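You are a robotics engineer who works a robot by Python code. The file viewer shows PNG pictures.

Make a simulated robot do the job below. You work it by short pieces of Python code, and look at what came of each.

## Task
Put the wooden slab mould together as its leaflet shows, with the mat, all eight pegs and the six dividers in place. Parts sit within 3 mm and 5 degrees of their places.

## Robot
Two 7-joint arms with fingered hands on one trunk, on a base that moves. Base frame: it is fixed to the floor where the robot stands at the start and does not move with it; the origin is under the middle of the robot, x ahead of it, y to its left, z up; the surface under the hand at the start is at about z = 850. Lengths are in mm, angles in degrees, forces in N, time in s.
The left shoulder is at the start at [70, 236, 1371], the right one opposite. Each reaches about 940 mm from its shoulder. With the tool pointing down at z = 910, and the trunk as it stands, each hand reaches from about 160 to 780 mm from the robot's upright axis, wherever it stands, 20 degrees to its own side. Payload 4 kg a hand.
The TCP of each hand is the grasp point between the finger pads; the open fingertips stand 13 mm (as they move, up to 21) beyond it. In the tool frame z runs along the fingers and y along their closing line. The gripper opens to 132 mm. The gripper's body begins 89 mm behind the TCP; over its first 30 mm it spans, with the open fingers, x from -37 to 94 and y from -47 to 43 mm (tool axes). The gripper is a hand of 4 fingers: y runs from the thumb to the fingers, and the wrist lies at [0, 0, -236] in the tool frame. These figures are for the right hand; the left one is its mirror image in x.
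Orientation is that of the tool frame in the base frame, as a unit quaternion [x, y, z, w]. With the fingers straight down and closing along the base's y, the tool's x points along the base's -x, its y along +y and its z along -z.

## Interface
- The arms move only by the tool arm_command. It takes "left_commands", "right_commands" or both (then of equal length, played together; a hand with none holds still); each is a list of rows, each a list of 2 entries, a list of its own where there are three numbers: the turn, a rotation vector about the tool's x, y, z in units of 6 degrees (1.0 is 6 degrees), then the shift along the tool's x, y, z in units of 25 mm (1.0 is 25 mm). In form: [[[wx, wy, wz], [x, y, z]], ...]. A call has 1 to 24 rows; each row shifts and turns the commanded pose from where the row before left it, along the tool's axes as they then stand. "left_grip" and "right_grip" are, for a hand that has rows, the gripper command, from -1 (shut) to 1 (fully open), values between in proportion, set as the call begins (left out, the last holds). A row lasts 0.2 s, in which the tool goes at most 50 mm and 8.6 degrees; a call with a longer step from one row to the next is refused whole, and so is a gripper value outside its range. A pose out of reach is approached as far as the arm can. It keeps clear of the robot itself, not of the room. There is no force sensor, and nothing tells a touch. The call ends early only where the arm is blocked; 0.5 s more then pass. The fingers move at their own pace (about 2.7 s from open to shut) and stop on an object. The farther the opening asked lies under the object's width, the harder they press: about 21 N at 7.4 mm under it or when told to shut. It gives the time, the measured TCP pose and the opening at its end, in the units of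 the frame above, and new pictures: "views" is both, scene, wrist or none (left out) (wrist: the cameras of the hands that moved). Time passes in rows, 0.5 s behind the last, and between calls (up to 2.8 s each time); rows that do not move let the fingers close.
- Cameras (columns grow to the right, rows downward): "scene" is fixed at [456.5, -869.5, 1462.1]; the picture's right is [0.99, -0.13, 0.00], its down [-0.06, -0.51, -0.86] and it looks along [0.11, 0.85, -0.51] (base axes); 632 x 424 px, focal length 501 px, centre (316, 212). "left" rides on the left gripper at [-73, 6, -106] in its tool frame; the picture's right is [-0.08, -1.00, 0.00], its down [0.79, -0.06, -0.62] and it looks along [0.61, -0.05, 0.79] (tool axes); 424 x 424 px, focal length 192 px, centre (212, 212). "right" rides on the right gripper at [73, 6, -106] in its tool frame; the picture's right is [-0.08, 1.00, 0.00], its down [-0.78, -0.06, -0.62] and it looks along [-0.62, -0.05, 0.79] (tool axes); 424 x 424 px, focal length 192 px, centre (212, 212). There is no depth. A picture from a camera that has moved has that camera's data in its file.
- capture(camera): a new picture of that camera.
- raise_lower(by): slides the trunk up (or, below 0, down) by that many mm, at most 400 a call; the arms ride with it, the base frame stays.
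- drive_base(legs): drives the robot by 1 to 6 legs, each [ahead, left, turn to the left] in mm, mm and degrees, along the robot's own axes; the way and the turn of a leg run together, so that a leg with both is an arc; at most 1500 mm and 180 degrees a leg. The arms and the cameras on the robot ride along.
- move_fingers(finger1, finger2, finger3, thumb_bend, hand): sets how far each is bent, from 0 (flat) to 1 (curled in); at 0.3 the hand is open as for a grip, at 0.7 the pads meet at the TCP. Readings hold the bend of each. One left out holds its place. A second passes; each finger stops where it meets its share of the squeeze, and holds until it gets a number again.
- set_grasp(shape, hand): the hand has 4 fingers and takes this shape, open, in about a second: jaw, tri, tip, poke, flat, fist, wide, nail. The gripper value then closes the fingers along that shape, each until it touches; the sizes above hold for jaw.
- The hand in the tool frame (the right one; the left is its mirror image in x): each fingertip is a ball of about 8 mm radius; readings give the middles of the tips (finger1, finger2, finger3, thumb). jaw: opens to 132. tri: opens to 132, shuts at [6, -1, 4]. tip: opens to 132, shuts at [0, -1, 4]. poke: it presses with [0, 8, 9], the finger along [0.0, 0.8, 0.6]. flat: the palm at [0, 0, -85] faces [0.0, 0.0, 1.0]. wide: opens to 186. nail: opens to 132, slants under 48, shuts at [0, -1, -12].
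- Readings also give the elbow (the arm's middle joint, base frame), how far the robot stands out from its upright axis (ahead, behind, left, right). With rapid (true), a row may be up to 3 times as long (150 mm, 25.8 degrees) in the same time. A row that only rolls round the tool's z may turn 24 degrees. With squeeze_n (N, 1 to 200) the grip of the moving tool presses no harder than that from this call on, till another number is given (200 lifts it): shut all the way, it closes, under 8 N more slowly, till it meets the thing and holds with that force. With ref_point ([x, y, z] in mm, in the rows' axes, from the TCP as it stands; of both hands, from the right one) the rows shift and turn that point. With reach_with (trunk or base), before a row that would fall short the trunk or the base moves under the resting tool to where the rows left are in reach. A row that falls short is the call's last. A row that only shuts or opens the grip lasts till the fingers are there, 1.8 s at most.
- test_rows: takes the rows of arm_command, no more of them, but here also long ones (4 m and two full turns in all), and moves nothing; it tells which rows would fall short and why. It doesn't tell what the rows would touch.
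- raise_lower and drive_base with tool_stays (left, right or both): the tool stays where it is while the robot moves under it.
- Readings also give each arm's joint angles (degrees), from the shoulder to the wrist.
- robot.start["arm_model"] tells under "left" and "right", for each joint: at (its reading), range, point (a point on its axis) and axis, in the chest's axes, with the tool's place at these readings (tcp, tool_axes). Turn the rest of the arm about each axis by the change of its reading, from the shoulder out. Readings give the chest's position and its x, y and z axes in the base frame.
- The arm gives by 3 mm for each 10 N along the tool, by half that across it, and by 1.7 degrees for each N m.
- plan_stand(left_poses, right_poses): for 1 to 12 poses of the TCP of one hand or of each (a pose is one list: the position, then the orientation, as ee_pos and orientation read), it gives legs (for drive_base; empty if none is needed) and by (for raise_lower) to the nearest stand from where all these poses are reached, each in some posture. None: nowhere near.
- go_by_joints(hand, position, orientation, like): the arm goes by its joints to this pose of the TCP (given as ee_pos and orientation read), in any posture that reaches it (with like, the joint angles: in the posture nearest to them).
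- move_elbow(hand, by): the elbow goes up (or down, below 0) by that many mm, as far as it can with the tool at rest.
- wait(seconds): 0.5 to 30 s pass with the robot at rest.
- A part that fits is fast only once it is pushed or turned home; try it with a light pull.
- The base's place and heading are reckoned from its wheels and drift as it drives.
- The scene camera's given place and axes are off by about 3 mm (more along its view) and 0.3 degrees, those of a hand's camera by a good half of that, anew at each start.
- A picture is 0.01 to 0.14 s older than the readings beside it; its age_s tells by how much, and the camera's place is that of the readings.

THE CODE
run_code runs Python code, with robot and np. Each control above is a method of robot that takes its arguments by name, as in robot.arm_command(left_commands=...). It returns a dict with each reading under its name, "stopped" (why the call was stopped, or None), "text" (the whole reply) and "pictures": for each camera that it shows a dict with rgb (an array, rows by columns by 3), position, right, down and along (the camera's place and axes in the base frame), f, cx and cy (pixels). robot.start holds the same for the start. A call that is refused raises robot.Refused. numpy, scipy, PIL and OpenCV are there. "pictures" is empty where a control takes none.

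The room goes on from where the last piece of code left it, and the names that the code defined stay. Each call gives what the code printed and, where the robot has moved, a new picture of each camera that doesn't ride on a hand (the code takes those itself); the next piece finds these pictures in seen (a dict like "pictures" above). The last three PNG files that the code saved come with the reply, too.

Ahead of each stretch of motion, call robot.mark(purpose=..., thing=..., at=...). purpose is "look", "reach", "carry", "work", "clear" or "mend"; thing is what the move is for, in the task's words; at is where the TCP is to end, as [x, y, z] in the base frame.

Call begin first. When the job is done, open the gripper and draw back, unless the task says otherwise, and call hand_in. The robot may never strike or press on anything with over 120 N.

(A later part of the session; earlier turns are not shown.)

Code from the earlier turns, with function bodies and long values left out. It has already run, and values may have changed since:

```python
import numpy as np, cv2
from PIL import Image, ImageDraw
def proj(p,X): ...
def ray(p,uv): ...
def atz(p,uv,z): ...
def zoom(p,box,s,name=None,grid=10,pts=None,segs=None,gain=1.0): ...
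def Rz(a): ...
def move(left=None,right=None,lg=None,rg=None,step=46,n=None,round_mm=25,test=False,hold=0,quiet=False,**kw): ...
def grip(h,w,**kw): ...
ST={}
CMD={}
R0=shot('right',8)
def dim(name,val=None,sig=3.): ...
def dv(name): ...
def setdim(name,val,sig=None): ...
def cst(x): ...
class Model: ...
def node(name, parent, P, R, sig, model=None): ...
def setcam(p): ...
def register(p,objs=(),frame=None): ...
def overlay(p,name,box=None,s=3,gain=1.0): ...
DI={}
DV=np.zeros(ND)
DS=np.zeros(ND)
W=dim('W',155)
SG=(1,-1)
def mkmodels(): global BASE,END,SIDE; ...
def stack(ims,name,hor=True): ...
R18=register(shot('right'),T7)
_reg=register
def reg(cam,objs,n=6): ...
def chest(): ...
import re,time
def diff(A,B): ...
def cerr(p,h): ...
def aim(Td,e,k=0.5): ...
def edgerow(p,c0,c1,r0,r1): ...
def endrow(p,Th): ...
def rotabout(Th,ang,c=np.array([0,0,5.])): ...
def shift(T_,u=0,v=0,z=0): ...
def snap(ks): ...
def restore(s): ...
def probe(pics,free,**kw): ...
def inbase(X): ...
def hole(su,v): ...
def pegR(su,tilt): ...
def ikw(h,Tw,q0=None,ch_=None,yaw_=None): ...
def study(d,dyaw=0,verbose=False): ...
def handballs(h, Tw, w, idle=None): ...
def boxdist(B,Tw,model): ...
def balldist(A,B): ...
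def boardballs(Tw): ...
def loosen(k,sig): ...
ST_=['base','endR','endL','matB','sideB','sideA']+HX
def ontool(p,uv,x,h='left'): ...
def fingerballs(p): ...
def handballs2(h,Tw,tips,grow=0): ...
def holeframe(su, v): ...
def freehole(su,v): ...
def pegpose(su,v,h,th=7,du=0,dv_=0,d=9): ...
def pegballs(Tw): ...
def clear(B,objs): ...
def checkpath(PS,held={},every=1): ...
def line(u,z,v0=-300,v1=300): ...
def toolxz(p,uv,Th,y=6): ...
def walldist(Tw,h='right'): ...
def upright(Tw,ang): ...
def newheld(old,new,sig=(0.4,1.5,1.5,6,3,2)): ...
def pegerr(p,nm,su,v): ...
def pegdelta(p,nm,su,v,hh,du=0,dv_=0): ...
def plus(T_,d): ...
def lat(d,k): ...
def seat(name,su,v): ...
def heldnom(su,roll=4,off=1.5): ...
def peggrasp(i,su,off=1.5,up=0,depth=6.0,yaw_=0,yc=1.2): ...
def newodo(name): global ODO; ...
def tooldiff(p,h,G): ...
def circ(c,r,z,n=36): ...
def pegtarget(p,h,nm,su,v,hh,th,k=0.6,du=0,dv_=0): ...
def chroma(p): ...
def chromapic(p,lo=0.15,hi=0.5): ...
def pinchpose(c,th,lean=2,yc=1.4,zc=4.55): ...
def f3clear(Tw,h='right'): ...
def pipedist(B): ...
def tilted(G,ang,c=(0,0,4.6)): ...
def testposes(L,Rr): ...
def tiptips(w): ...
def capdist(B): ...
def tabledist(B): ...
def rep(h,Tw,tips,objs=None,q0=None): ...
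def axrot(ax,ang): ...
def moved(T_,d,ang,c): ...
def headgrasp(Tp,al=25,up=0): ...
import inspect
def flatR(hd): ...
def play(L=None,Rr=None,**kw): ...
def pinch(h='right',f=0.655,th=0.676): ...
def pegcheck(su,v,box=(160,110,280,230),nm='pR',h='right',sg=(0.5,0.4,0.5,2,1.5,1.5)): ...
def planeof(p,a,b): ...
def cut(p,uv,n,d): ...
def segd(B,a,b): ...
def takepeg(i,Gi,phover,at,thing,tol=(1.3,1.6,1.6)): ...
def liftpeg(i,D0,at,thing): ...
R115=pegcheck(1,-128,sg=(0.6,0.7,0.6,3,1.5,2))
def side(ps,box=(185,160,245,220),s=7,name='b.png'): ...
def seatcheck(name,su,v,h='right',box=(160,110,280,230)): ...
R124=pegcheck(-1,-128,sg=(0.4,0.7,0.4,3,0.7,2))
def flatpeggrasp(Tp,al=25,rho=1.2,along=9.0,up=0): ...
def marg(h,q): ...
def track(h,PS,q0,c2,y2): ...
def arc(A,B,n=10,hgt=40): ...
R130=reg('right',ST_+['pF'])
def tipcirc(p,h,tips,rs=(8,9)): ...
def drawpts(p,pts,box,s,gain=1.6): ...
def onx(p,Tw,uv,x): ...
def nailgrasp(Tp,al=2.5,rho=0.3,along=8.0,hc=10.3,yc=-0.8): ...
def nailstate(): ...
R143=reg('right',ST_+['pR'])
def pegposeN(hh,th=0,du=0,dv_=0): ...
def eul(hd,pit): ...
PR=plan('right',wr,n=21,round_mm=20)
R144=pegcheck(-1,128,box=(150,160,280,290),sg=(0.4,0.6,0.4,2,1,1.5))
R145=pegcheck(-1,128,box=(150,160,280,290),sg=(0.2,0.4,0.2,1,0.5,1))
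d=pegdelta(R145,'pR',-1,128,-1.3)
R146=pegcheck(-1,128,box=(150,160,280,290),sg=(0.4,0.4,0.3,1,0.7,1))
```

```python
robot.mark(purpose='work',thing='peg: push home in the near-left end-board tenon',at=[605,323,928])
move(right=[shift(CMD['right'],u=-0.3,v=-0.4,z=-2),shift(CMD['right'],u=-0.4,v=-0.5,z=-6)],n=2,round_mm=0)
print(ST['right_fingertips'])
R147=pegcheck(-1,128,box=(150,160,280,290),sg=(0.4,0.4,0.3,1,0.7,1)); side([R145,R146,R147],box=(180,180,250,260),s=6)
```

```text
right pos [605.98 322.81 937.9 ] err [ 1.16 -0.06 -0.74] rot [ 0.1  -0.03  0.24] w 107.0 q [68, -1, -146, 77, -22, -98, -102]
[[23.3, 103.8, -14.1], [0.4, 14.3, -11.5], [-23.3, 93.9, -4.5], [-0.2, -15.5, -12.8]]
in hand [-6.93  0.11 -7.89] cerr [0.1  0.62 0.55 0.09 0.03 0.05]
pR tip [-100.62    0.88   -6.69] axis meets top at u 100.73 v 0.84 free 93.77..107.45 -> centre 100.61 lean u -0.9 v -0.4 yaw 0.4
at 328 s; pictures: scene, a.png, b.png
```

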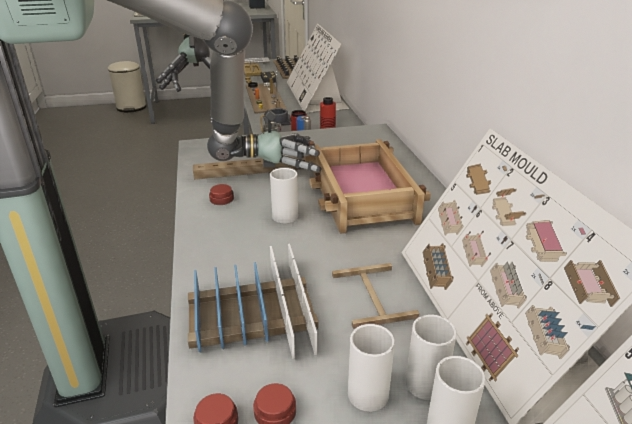

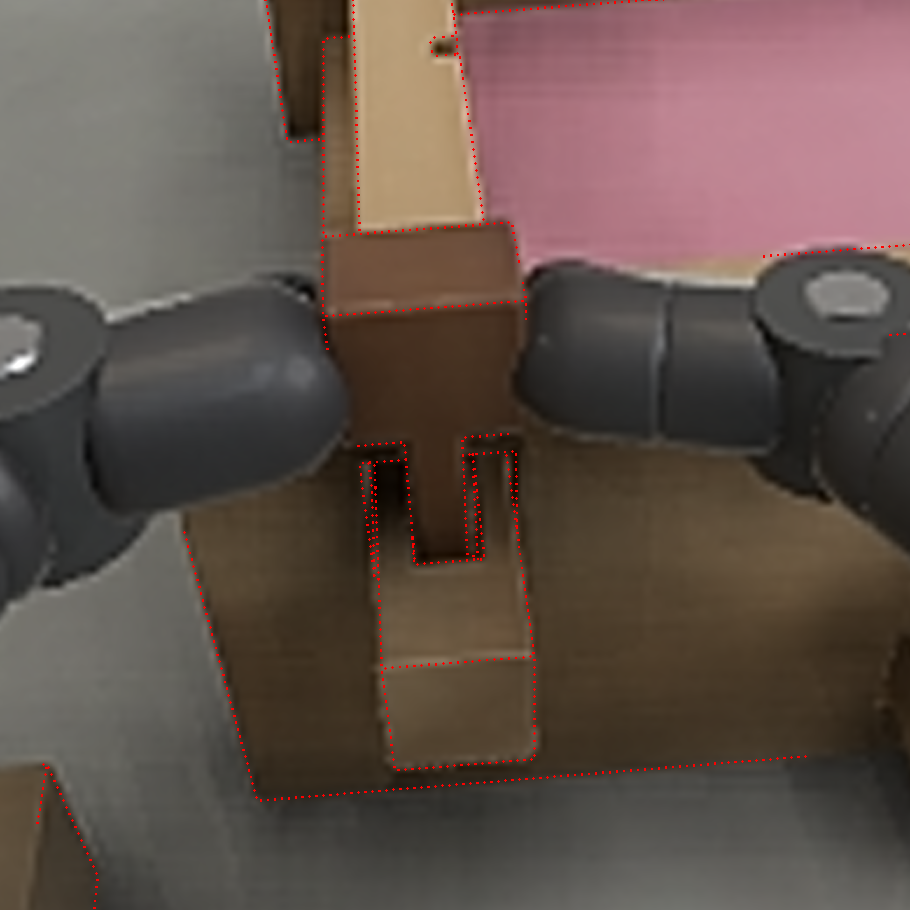

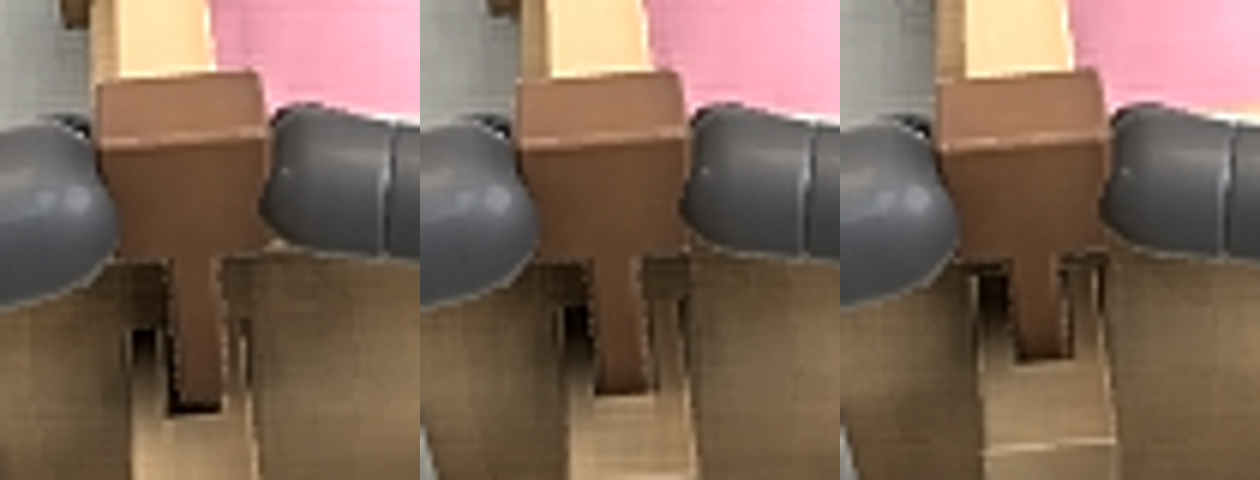

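```python
move(right=[shift(CMD['right'],u=-0.2,v=-0.4,z=-6),shift(CMD['right'],u=-0.4,v=-0.5,z=-12.8)],n=4,round_mm=0)
print(ST['right_fingertips'])
R148=pegcheck(-1,128,box=(150,160,280,290),sg=(0.4,0.4,0.3,1,0.7,1)); side([R146,R147,R148],box=(180,180,250,260),s=6)
```

```text
right pos [603.68 322.02 925.9 ] err [-0.78 -0.32  0.06] rot [ 0.18 -0.11  0.16] w 107.1 q [66, -2, -147, 74, -21, -98, -101]
[[23.3, 103.8, -14.1], [0.4, 14.3, -11.5], [-23.3, 93.9, -4.5], [-0.2, -15.5, -12.8]]
in hand [-6.8   0.06 -7.93] cerr [-0.02  0.03  0.37  0.1  -0.01 -0.06]
pR tip [-100.82   -0.13  -19.54] axis meets top at u 101.44 v -0.29 free 93.77..107.45 -> centre 100.61 lean u -1.8 v -0.5 yaw 0.2
at 329 s; pictures: scene, a.png, b.png
```

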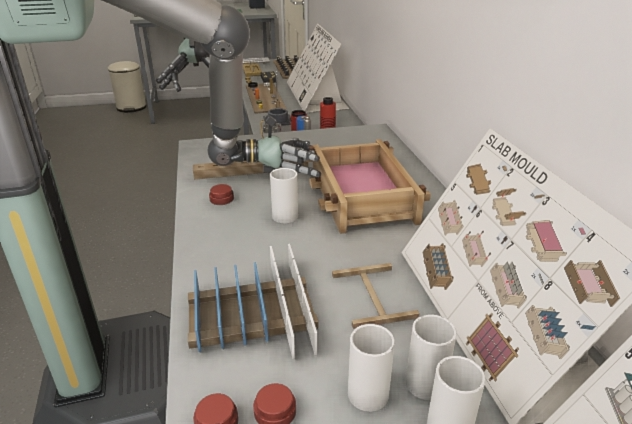

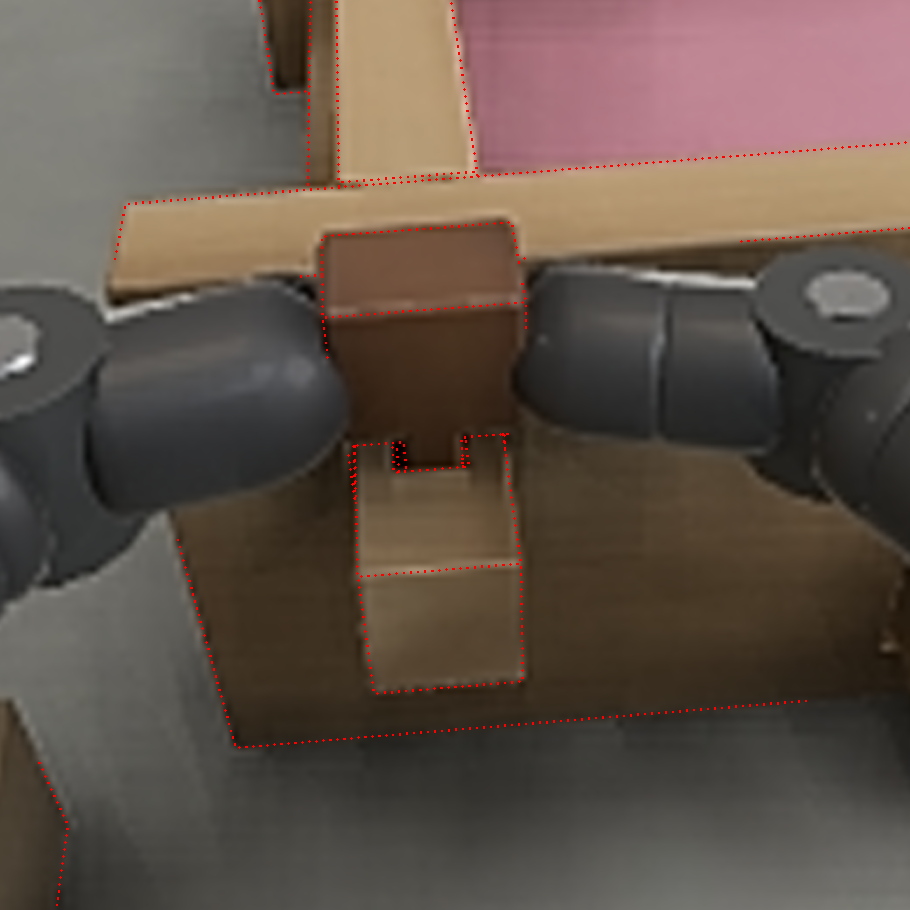

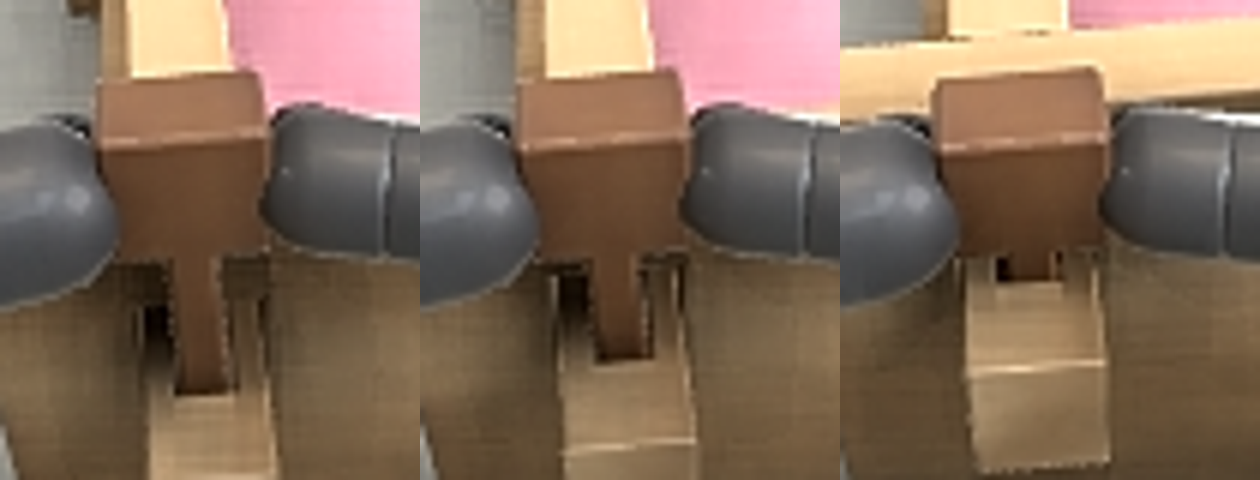

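```python
robot.mark(purpose='clear',thing='peg in the near-left end-board tenon',at=[560,318,960])
grip('right',27)
print(ST['right_shape'],ST['right_fingertips'])
R149=seatcheck('qNLe',-1,128,box=(150,160,280,290))
```

```text
right pos [603.38 321.72 925.8 ] err [-1.09 -0.62 -0.04] rot [ 0.1  -0.03  0.24] w 27.1 q [66, -2, -147, 74, -21, -98, -101]
  tips [[23.1, 102.8, -12.3], [0.5, 21.2, -10.8], [-23.0, 97.7, -7.8], [-0.1, -23.7, -13.6]]
nail [[23.1, 102.8, -12.3], [0.5, 21.2, -10.8], [-23.0, 97.7, -7.8], [-0.1, -23.7, -13.6]]
pics [(274, 'r', 861, 0.18)]
qNLe           [ 100.55    0.14   45.18 -179.25   -1.54    0.14] d [-0.06  0.14  0.7  -0.15  1.54  0.75] sd [0.63 0.32 0.51 1.1  0.81 1.48]
[-100.55   -0.14    0.7 ]
at 331 s; pictures: scene, a.png
```

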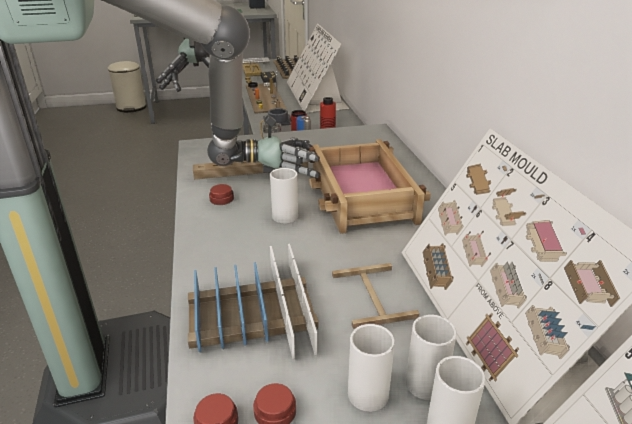

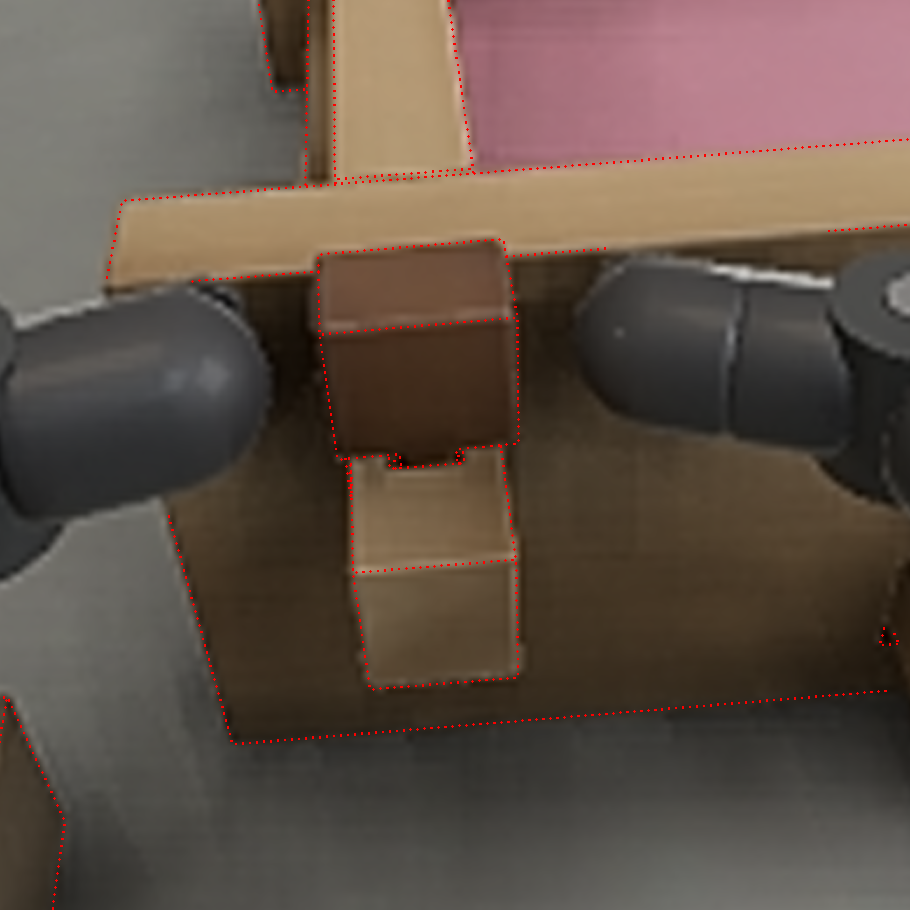

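```python
S150=reg('scene',ST_)
zoom(S150,(175,235,335,370),6,'a.png',grid=10,gain=1.1)
cands=[]
for k in list(globals()):
    if re.fullmatch(r'[RL]\d+',k) and isinstance(globals()[k],dict) and 'position' in globals()[k]:
        p=globals()[k]; X=np.array([[430,-185,890.]])
        z=(X[0]-p['position'])@p['along']
        if z>0:
            a=np.array(proj(p,X)).ravel()
            if 20<a[0]<404 and 20<a[1]<330: cands.append((k,a.round().tolist(),round(np.linalg.norm(X[0]-p['position'])),'alias' in p))
print(cands)
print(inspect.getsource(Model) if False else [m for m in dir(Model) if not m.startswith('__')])
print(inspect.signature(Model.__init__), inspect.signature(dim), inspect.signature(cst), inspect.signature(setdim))
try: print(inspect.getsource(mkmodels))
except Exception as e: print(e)
```

```text
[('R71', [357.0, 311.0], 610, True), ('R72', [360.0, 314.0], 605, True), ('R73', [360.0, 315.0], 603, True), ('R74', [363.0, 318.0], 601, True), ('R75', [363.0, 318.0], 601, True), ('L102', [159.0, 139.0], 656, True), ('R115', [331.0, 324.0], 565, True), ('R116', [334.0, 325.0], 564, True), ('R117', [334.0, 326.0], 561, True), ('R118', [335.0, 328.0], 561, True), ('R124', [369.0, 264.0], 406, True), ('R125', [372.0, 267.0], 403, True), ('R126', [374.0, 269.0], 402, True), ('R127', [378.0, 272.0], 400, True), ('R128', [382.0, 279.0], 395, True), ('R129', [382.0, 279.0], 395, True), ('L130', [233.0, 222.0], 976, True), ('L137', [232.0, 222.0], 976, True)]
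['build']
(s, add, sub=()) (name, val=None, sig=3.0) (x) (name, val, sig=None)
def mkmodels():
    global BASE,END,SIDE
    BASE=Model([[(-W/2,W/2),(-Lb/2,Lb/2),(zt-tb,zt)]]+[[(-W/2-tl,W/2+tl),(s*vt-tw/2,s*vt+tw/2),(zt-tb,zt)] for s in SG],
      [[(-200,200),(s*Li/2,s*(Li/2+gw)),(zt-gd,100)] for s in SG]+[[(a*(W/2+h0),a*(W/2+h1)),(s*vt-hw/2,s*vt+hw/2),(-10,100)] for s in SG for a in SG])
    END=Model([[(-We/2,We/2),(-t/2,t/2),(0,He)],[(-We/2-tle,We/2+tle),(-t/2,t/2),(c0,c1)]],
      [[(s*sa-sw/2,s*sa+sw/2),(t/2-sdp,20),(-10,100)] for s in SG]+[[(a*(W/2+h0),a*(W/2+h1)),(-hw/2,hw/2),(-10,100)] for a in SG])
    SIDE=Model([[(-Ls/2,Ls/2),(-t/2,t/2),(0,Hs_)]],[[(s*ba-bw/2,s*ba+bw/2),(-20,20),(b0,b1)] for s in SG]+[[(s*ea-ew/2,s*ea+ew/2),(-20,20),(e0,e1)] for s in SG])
at 331 s; pictures: a.png
```

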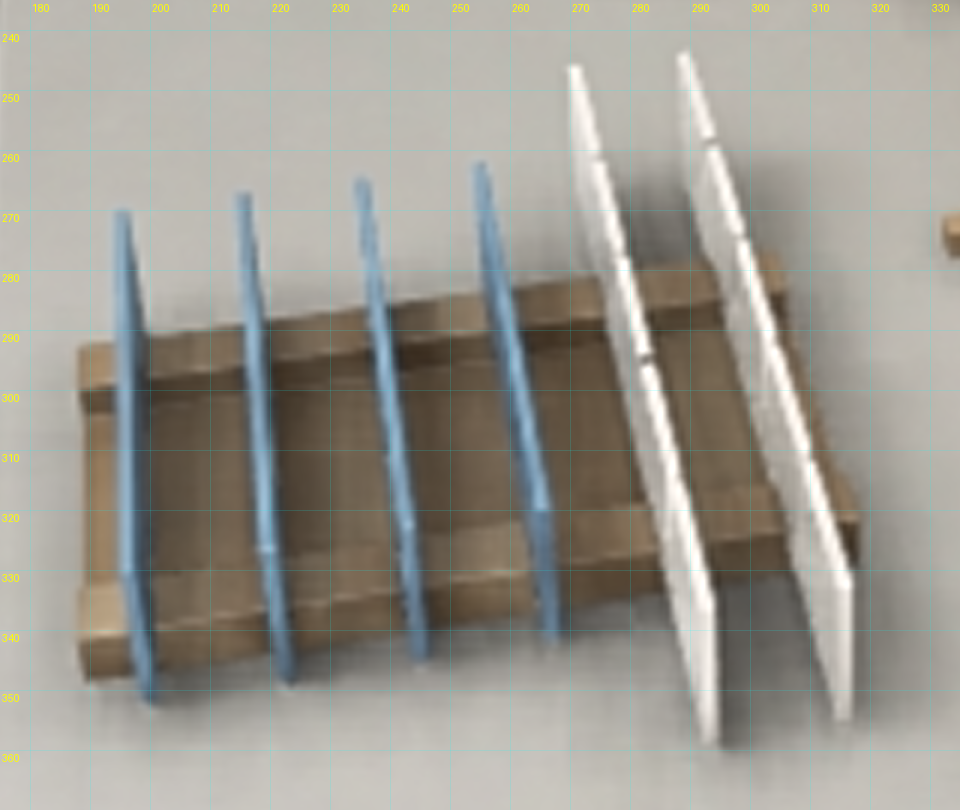

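```python
def up2(p,s=2,gain=1.0): return Image.fromarray(np.clip(np.array(p['rgb'],float)*gain,0,255).astype('uint8')).resize((424*s,424*s),Image.BICUBIC)
stack([up2(R124),up2(R115)],'a.png')
zoom(S150,(460,255,590,390),7,'b.png',grid=20)
stack([up2(R0),up2(R18)],'c.png')
```

```text
at 331 s; pictures: a.png, b.png, c.png
```

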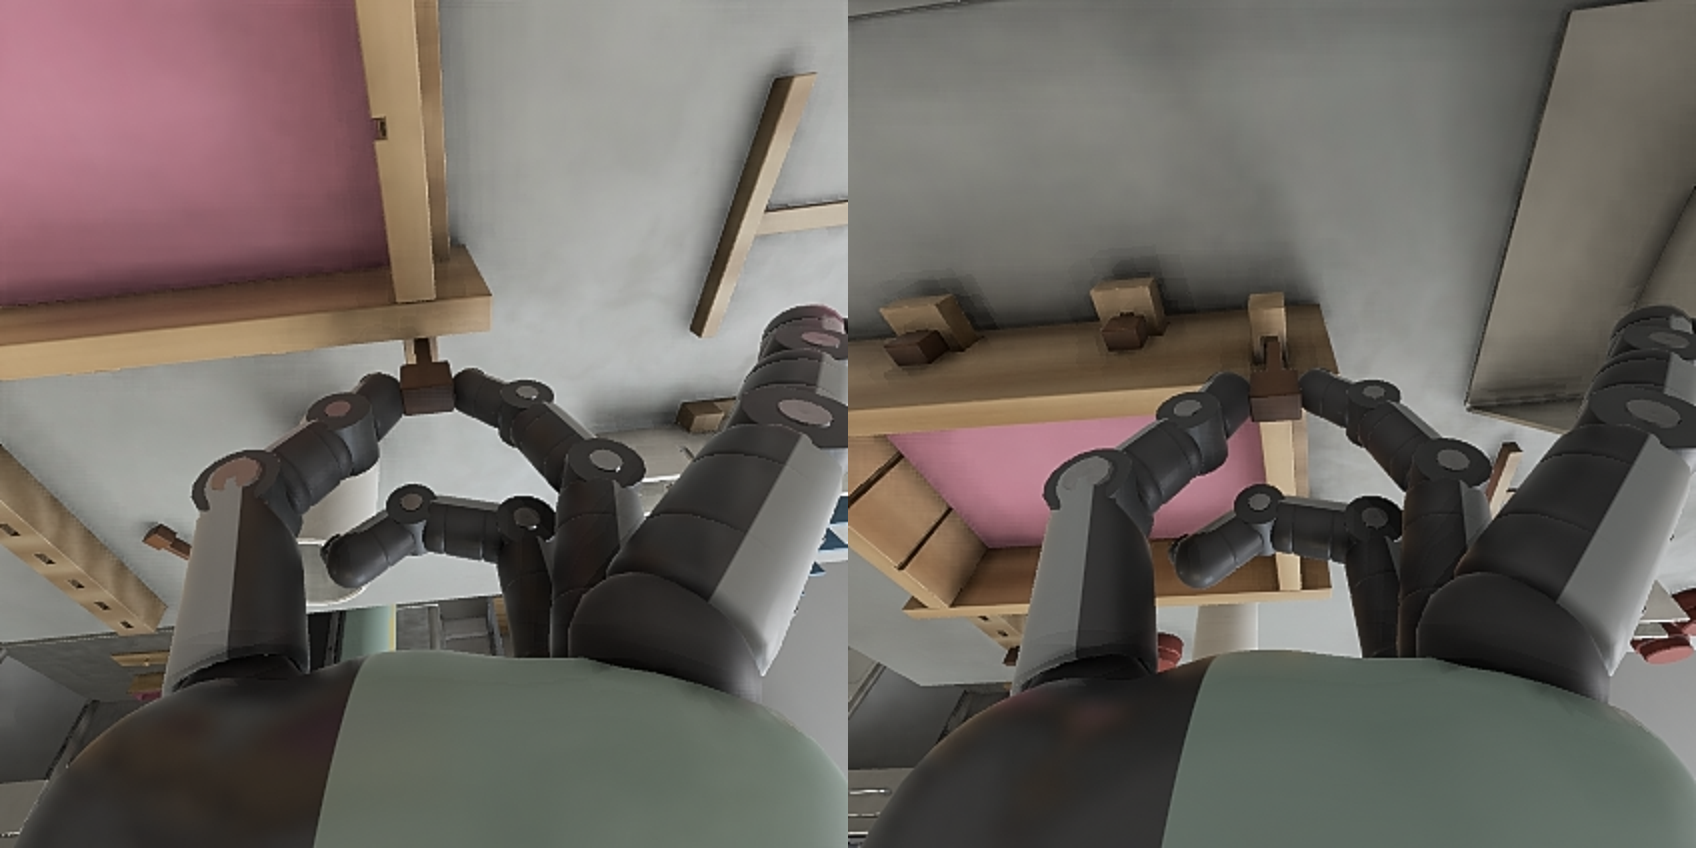

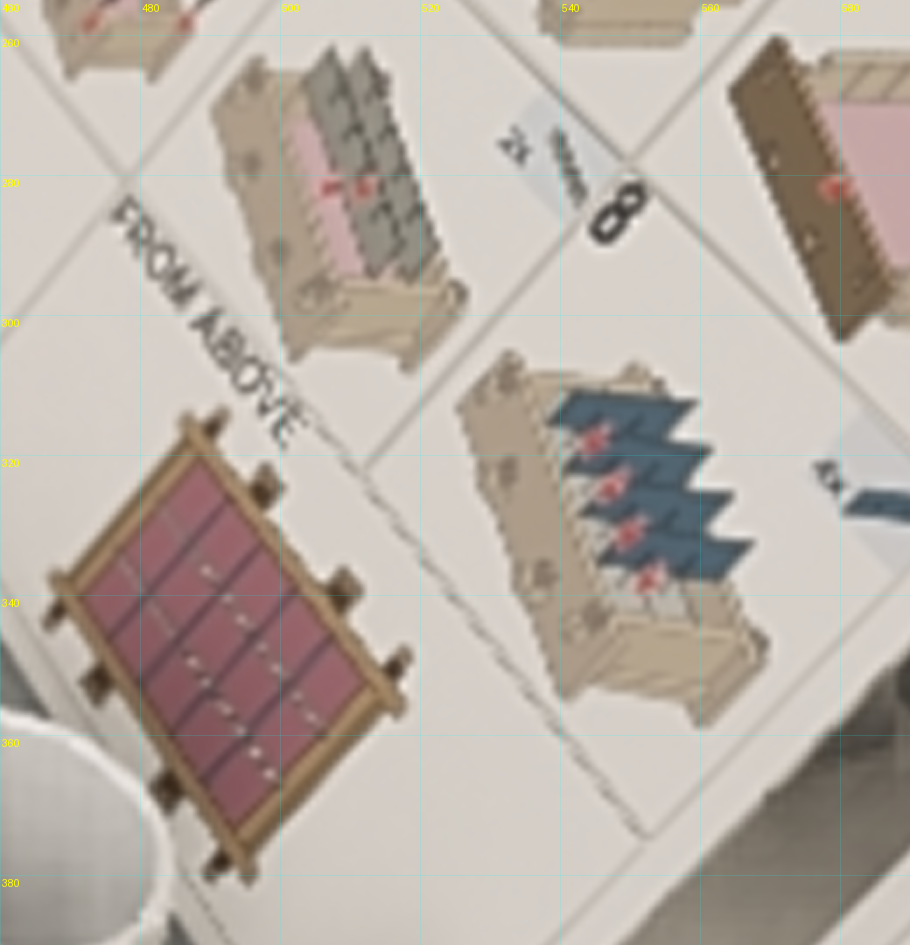

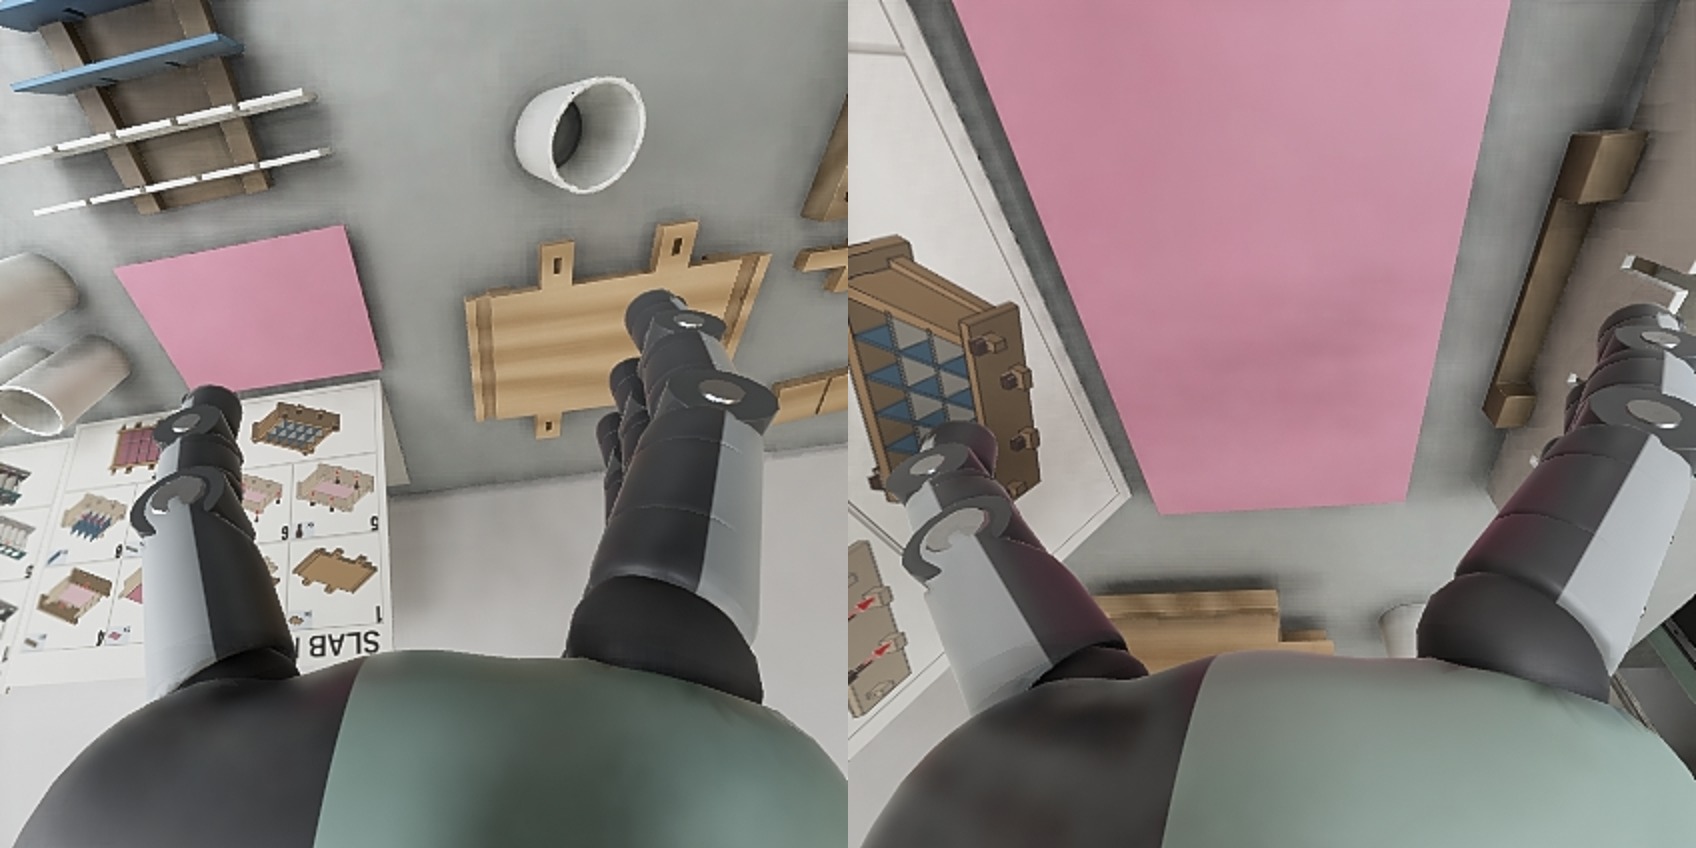

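```python
print(R0.keys(), R0.get('alias'), R0.get('objs'))
print(R130.keys())
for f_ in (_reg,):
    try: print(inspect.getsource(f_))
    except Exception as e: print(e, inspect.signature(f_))
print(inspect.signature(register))
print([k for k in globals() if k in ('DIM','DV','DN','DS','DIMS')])
zoom(R0,(0,0,180,120),7,'a.png',grid=10); zoom(R130,(340,30,424,215),6,'b.png',grid=10)
```

```text
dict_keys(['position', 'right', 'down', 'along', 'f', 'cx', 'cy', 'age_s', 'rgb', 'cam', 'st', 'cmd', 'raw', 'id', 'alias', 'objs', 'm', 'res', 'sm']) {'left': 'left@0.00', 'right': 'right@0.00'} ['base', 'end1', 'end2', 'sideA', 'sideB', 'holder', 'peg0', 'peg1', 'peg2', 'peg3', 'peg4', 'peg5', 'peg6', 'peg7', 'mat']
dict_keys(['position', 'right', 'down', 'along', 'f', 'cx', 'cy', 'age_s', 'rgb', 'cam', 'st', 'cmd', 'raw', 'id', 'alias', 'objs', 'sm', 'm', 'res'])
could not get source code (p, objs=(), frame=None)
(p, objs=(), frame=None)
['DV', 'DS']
at 331 s; pictures: a.png, b.png
```

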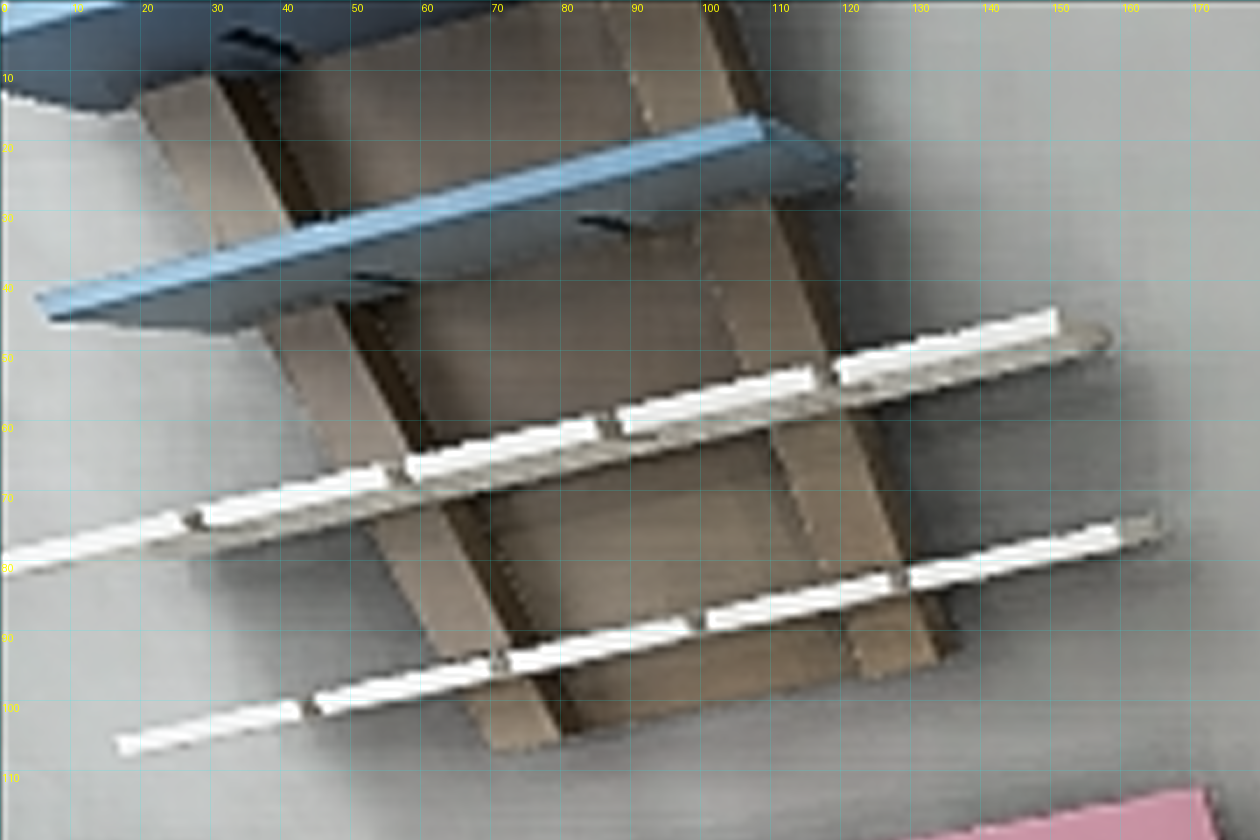

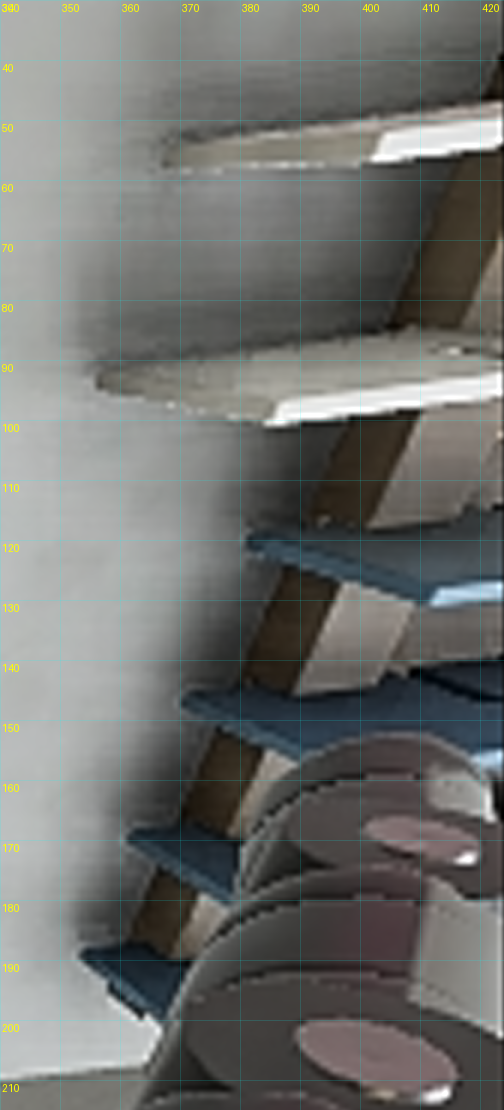

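```python
setcam(R0)
def tri2(obs):
    A=np.zeros((3,3)); b=np.zeros(3); rs=[]
    for p,uv in obs:
        r_=ray(p,uv); r_=np.array(r_[-1] if isinstance(r_,tuple) else r_); r_/=np.linalg.norm(r_); M_=np.eye(3)-np.outer(r_,r_); A+=M_; b+=M_@p['position']; rs.append((M_,p['position']))
    X=np.linalg.solve(A,b); return X,[round(float(np.linalg.norm(M_@(X-c))),1) for M_,c in rs]
print('W2 top +y',tri2([(R0,(159.7,76)),(S150,(288.8,243.8)),(R130,(402.5,54.5))]))
print('W2 top -y',tri2([(R0,(16.8,106.3)),(S150,(315.7,331.5))]))
print('W2 bot +y',tri2([(R0,(166,74.5)),(R130,(367.5,56.5))]))
print('W1 top +y',tri2([(R0,(150.8,45.8)),(S150,(270.5,245.7)),(R130,(384.5,98.7))]))
print('W1 bot +y',tri2([(R0,(158,48)),(R130,(356,93))]))
print('B4 top +y',tri2([(R0,(108.3,17.7)),(S150,(255,262)),(R130,(411.5,129.5))]))
print('B4 top -y',tri2([(R0,(6,43.8)),(S150,(265.3,319.5))]))
print('B4 bot +y',tri2([(R0,(122,24.5)),(R130,(381,120))]))
for uv in ((128.5,83),(99.5,89),(71.3,94.8),(43.8,101)): print('slot',atz(R0,uv,908))
for nm,a,b in (('B1',(195.3,270),(196,330)),('B2',(215.6,267.3),(219.7,326.5)),('B3',(235.3,264.7),(242.8,323)),('B4',(255,262),(265.3,319.5)),('W1',(270.5,245.7),(293,335)),('W2',(288.8,243.8),(315.7,331.5))): print(nm,atz(S150,a,908),atz(S150,b,908))
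for uv in ((188.2,292.7),(188.2,300.2),(187.8,333),(187.8,342.3),(304,277),(317.5,322)): print(uv,atz(S150,uv,868))
print(atz(S150,(189,348.5),850.4),atz(S150,(317.7,328),850.4))
```

```text
W2 top +y (array([504.43, -62.37, 903.63]), [0.5, 0.3, 0.8])
W2 top -y (array([ 525.88, -307.64,  905.48]), [0.4, 0.4])
W2 bot +y (array([504.56, -61.4 , 857.86]), [0.6, 0.6])
W1 top +y (array([468.8 , -65.46, 903.95]), [0.8, 0.6, 1.0])
W1 bot +y (array([469.1 , -67.46, 852.98]), [0.6, 0.6])
B4 top +y (array([ 437.21, -114.29,  903.97]), [0.8, 0.2, 0.7])
B4 top -y (array([ 450.32, -269.29,  903.81]), [0.1, 0.1])
B4 bot +y (array([ 437.64, -115.  ,  855.19]), [0.2, 0.2])
slot [ 508.66 -111.43  908.  ]
slot [ 512.71 -159.38  908.  ]
slot [ 516.74 -207.49  908.  ]
slot [ 521.52 -256.4   908.  ]
B1 [ 330.4  -129.72  908.  ] [ 343.46 -283.36  908.  ]
B2 [ 366.28 -126.33  908.  ] [ 379.4  -280.35  908.  ]
B3 [ 401.61 -123.07  908.  ] [ 415.01 -277.17  908.  ]
B4 [ 437.46 -119.44  908.  ] [ 450.28 -273.81  908.  ]
W1 [468.25 -70.6  908.  ] [ 490.75 -313.1   908.  ]
W2 [503.76 -68.73 908.  ] [ 525.92 -310.17  908.  ]
(188.2, 292.7) [ 313.8  -142.76  868.  ]
(188.2, 300.2) [ 315.67 -163.62  868.  ]
(187.8, 333) [ 322.43 -246.07  868.  ]
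(187.8, 342.3) [ 324.34 -267.19  868.  ]
(304, 277) [ 526.9 -124.5  868. ]
(317.5, 322) [ 536.7  -247.87  868.  ]
[ 323.61 -263.48  850.4 ] [ 537.54 -243.87  850.4 ]
at 331 s; pictures: none, as the robot has not moved
```

```python
print(len(DV),int((np.array(DS)>0).sum()), type(W), np.array(W).shape)
Lw_=dim('Lw',246,2); Lc_=dim('Lc',156,2); td_=dim('td',3.8,0.6); Hd_=dim('Hd',48,2); pa_=dim('pa',24.2,1); pb_=dim('pb',72.6,1.5); sd_=dim('sdw',5.2,0.8); sc_=dim('sc',27,1); sh_=dim('sh',24,2)
rl_=dim('rl',216,4); ri_=dim('ri',42,3); ro_=dim('ro',60,3); rh_=dim('rh',18,3); rp_=dim('rp',5.5,2)
WHITE=Model([[(-Lw_/2,Lw_/2),(-td_/2,td_/2),(0,Hd_)]],[[(s*q_-sd_/2,s*q_+sd_/2),(-20,20),(Hd_-sh_,100)] for s in SG for q_ in (pa_,pb_)])
BLUE=Model([[(-Lc_/2,Lc_/2),(-td_/2,td_/2),(0,Hd_)]],[[(s*sc_-sd_/2,s*sc_+sd_/2),(-20,20),(-10,sh_)] for s in SG])
RACK=Model([[(-rl_/2,rl_/2),(-ro_,ro_),(0,rp_)],[(-rl_/2,rl_/2),(-ro_,-ri_),(0,rh_)],[(-rl_/2,rl_/2),(ri_,ro_),(0,rh_)]])
node('rack',None,np.array([425.6,-193.5,850.4]),Rz(5),[4,4,0.01,0.01,0.01,1.5],RACK)
DIVS=['B1','B2','B3','B4','W1','W2']
for i,k in enumerate(DIVS):
    node(k,'rack',np.array([(i-2.5)*35.9,0,5.5]),Rz(90),[1.5,2,1.5,0.2,2,0.7],BLUE if k[0]=='B' else WHITE)
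S150['objs']=list(ST_)+['rack']+DIVS; R130['objs']=['holder','rack']+DIVS
R0b=dict(R0); R0b['objs']=['rack']+DIVS
overlay(S150,'a.png',box=(175,235,335,370),s=6); overlay(R0b,'b.png',box=(0,0,180,120),s=6)
```

```text
80 43 <class 'numpy.ndarray'> (80,)
Traceback (most recent call last):
  File "code252", line 2, in <module>
    Lw_=dim('Lw',246,2); Lc_=dim('Lc',156,2); td_=dim('td',3.8,0.6); Hd_=dim('Hd',48,2); pa_=dim('pa',24.2,1); pb_=dim('pb',72.6,1.5); sd_=dim('sdw',5.2,0.8); sc_=dim('sc',27,1); sh_=dim('sh',24,2)
TypeError: 'tuple' object does not support item assignment
at 331 s; pictures: none, as the robot has not moved
```

```python
D0=DV.copy(); print(len(DI), DI.get('Lw'))
Lw_=dim('Lw',246,2); setdim('Lw',246,2); Lc_=dim('Lc',156,2); td_=dim('td',3.8,0.6); Hd_=dim('Hd',48,2); pa_=dim('pa',24.2,1); pb_=dim('pb',72.6,1.5); sd_=dim('sdw',5.2,0.8); sc_=dim('sc',27,1); sh_=dim('sh',24,2)
rl_=dim('rl',216,4); ri_=dim('ri',42,3); ro_=dim('ro',60,3); rh_=dim('rh',18,3); rp_=dim('rp',5.5,2)
print({k:round(dv(k),2) for k in DI})
WHITE=Model([[(-Lw_/2,Lw_/2),(-td_/2,td_/2),(0,Hd_)]],[[(s*q_-sd_/2,s*q_+sd_/2),(-20,20),(Hd_-sh_,100)] for s in SG for q_ in (pa_,pb_)])
BLUE=Model([[(-Lc_/2,Lc_/2),(-td_/2,td_/2),(0,Hd_)]],[[(s*sc_-sd_/2,s*sc_+sd_/2),(-20,20),(-10,sh_)] for s in SG])
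RACK=Model([[(-rl_/2,rl_/2),(-ro_,ro_),(0,rp_)],[(-rl_/2,rl_/2),(-ro_,-ri_),(0,rh_)],[(-rl_/2,rl_/2),(ri_,ro_),(0,rh_)]])
node('rack',None,np.array([425.6,-193.5,850.4]),Rz(5),[4,4,0.01,0.01,0.01,1.5],RACK)
DIVS=['B1','B2','B3','B4','W1','W2']
for i,k in enumerate(DIVS):
    node(k,'rack',np.array([(i-2.5)*35.9,0,5.5]),Rz(90),[1.5,2,1.5,0.2,2,0.7],BLUE if k[0]=='B' else WHITE)
S150['objs']=list(ST_)+['rack']+DIVS; R130['objs']=['holder','rack']+DIVS
R0b=dict(R0); R0b['objs']=['rack']+DIVS
overlay(S150,'a.png',box=(175,235,335,370),s=6); overlay(R0b,'b.png',box=(0,0,180,120),s=6)
```

```text
45 45
{'W': np.float64(157.65), 't': np.float64(14.4), 'tb': np.float64(14.38), 'Lb': np.float64(291.67), 'zt': np.float64(26.44), 'Li': np.float64(239.8), 'gw': np.float64(16.24), 'gd': np.float64(5.96), 'vt': np.float64(54.97), 'tw': np.float64(29.65), 'tl': np.float64(40.87), 'h0': np.float64(13.33), 'h1': np.float64(28.68), 'hw': np.float64(7.11), 'He': np.float64(58.47), 'c0': np.float64(26.86), 'c1': np.float64(44.48), 'sa': np.float64(26.99), 'sw': np.float64(5.24), 'sdp': np.float64(3.72), 'tle': np.float64(41.02), 'We': np.float64(157.54), 'Ls': np.float64(314.21), 'Hs': np.float64(79.41), 'ba': np.float64(55.08), 'bw': np.float64(31.68), 'b0': np.float64(10.7), 'b1': np.float64(27.37), 'ea': np.float64(128.1), 'ew': np.float64(16.95), 'e0': np.float64(46.99), 'e1': np.float64(66.76), 'HLn': np.float64(309.36), 'HWd': np.float64(35.38), 'HH': np.float64(28.0), 'ph': np.float64(16.05), 'px': np.float64(11.22), 'py': np.float64(17.34), 'psx': np.float64(12.0), 'psy': np.float64(5.4), 'psl': np.float64(23.34), 'Mw': np.float64(156.3), 'Ml': np.float64(238.67), 'Mt': np.float64(3.76), 'Lw': np.float64(246.0), 'Lc': np.float64(156.0), 'td': np.float64(3.8), 'Hd': np.float64(48.0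), 'pa': np.float64(24.2), 'pb': np.float64(72.6), 'sdw': np.float64(5.2), 'sc': np.float64(27.0), 'sh': np.float64(24.0), 'rl': np.float64(216.0), 'ri': np.float64(42.0), 'ro': np.float64(60.0), 'rh': np.float64(18.0), 'rp': np.float64(5.5)}
at 331 s; pictures: a.png, b.png
```

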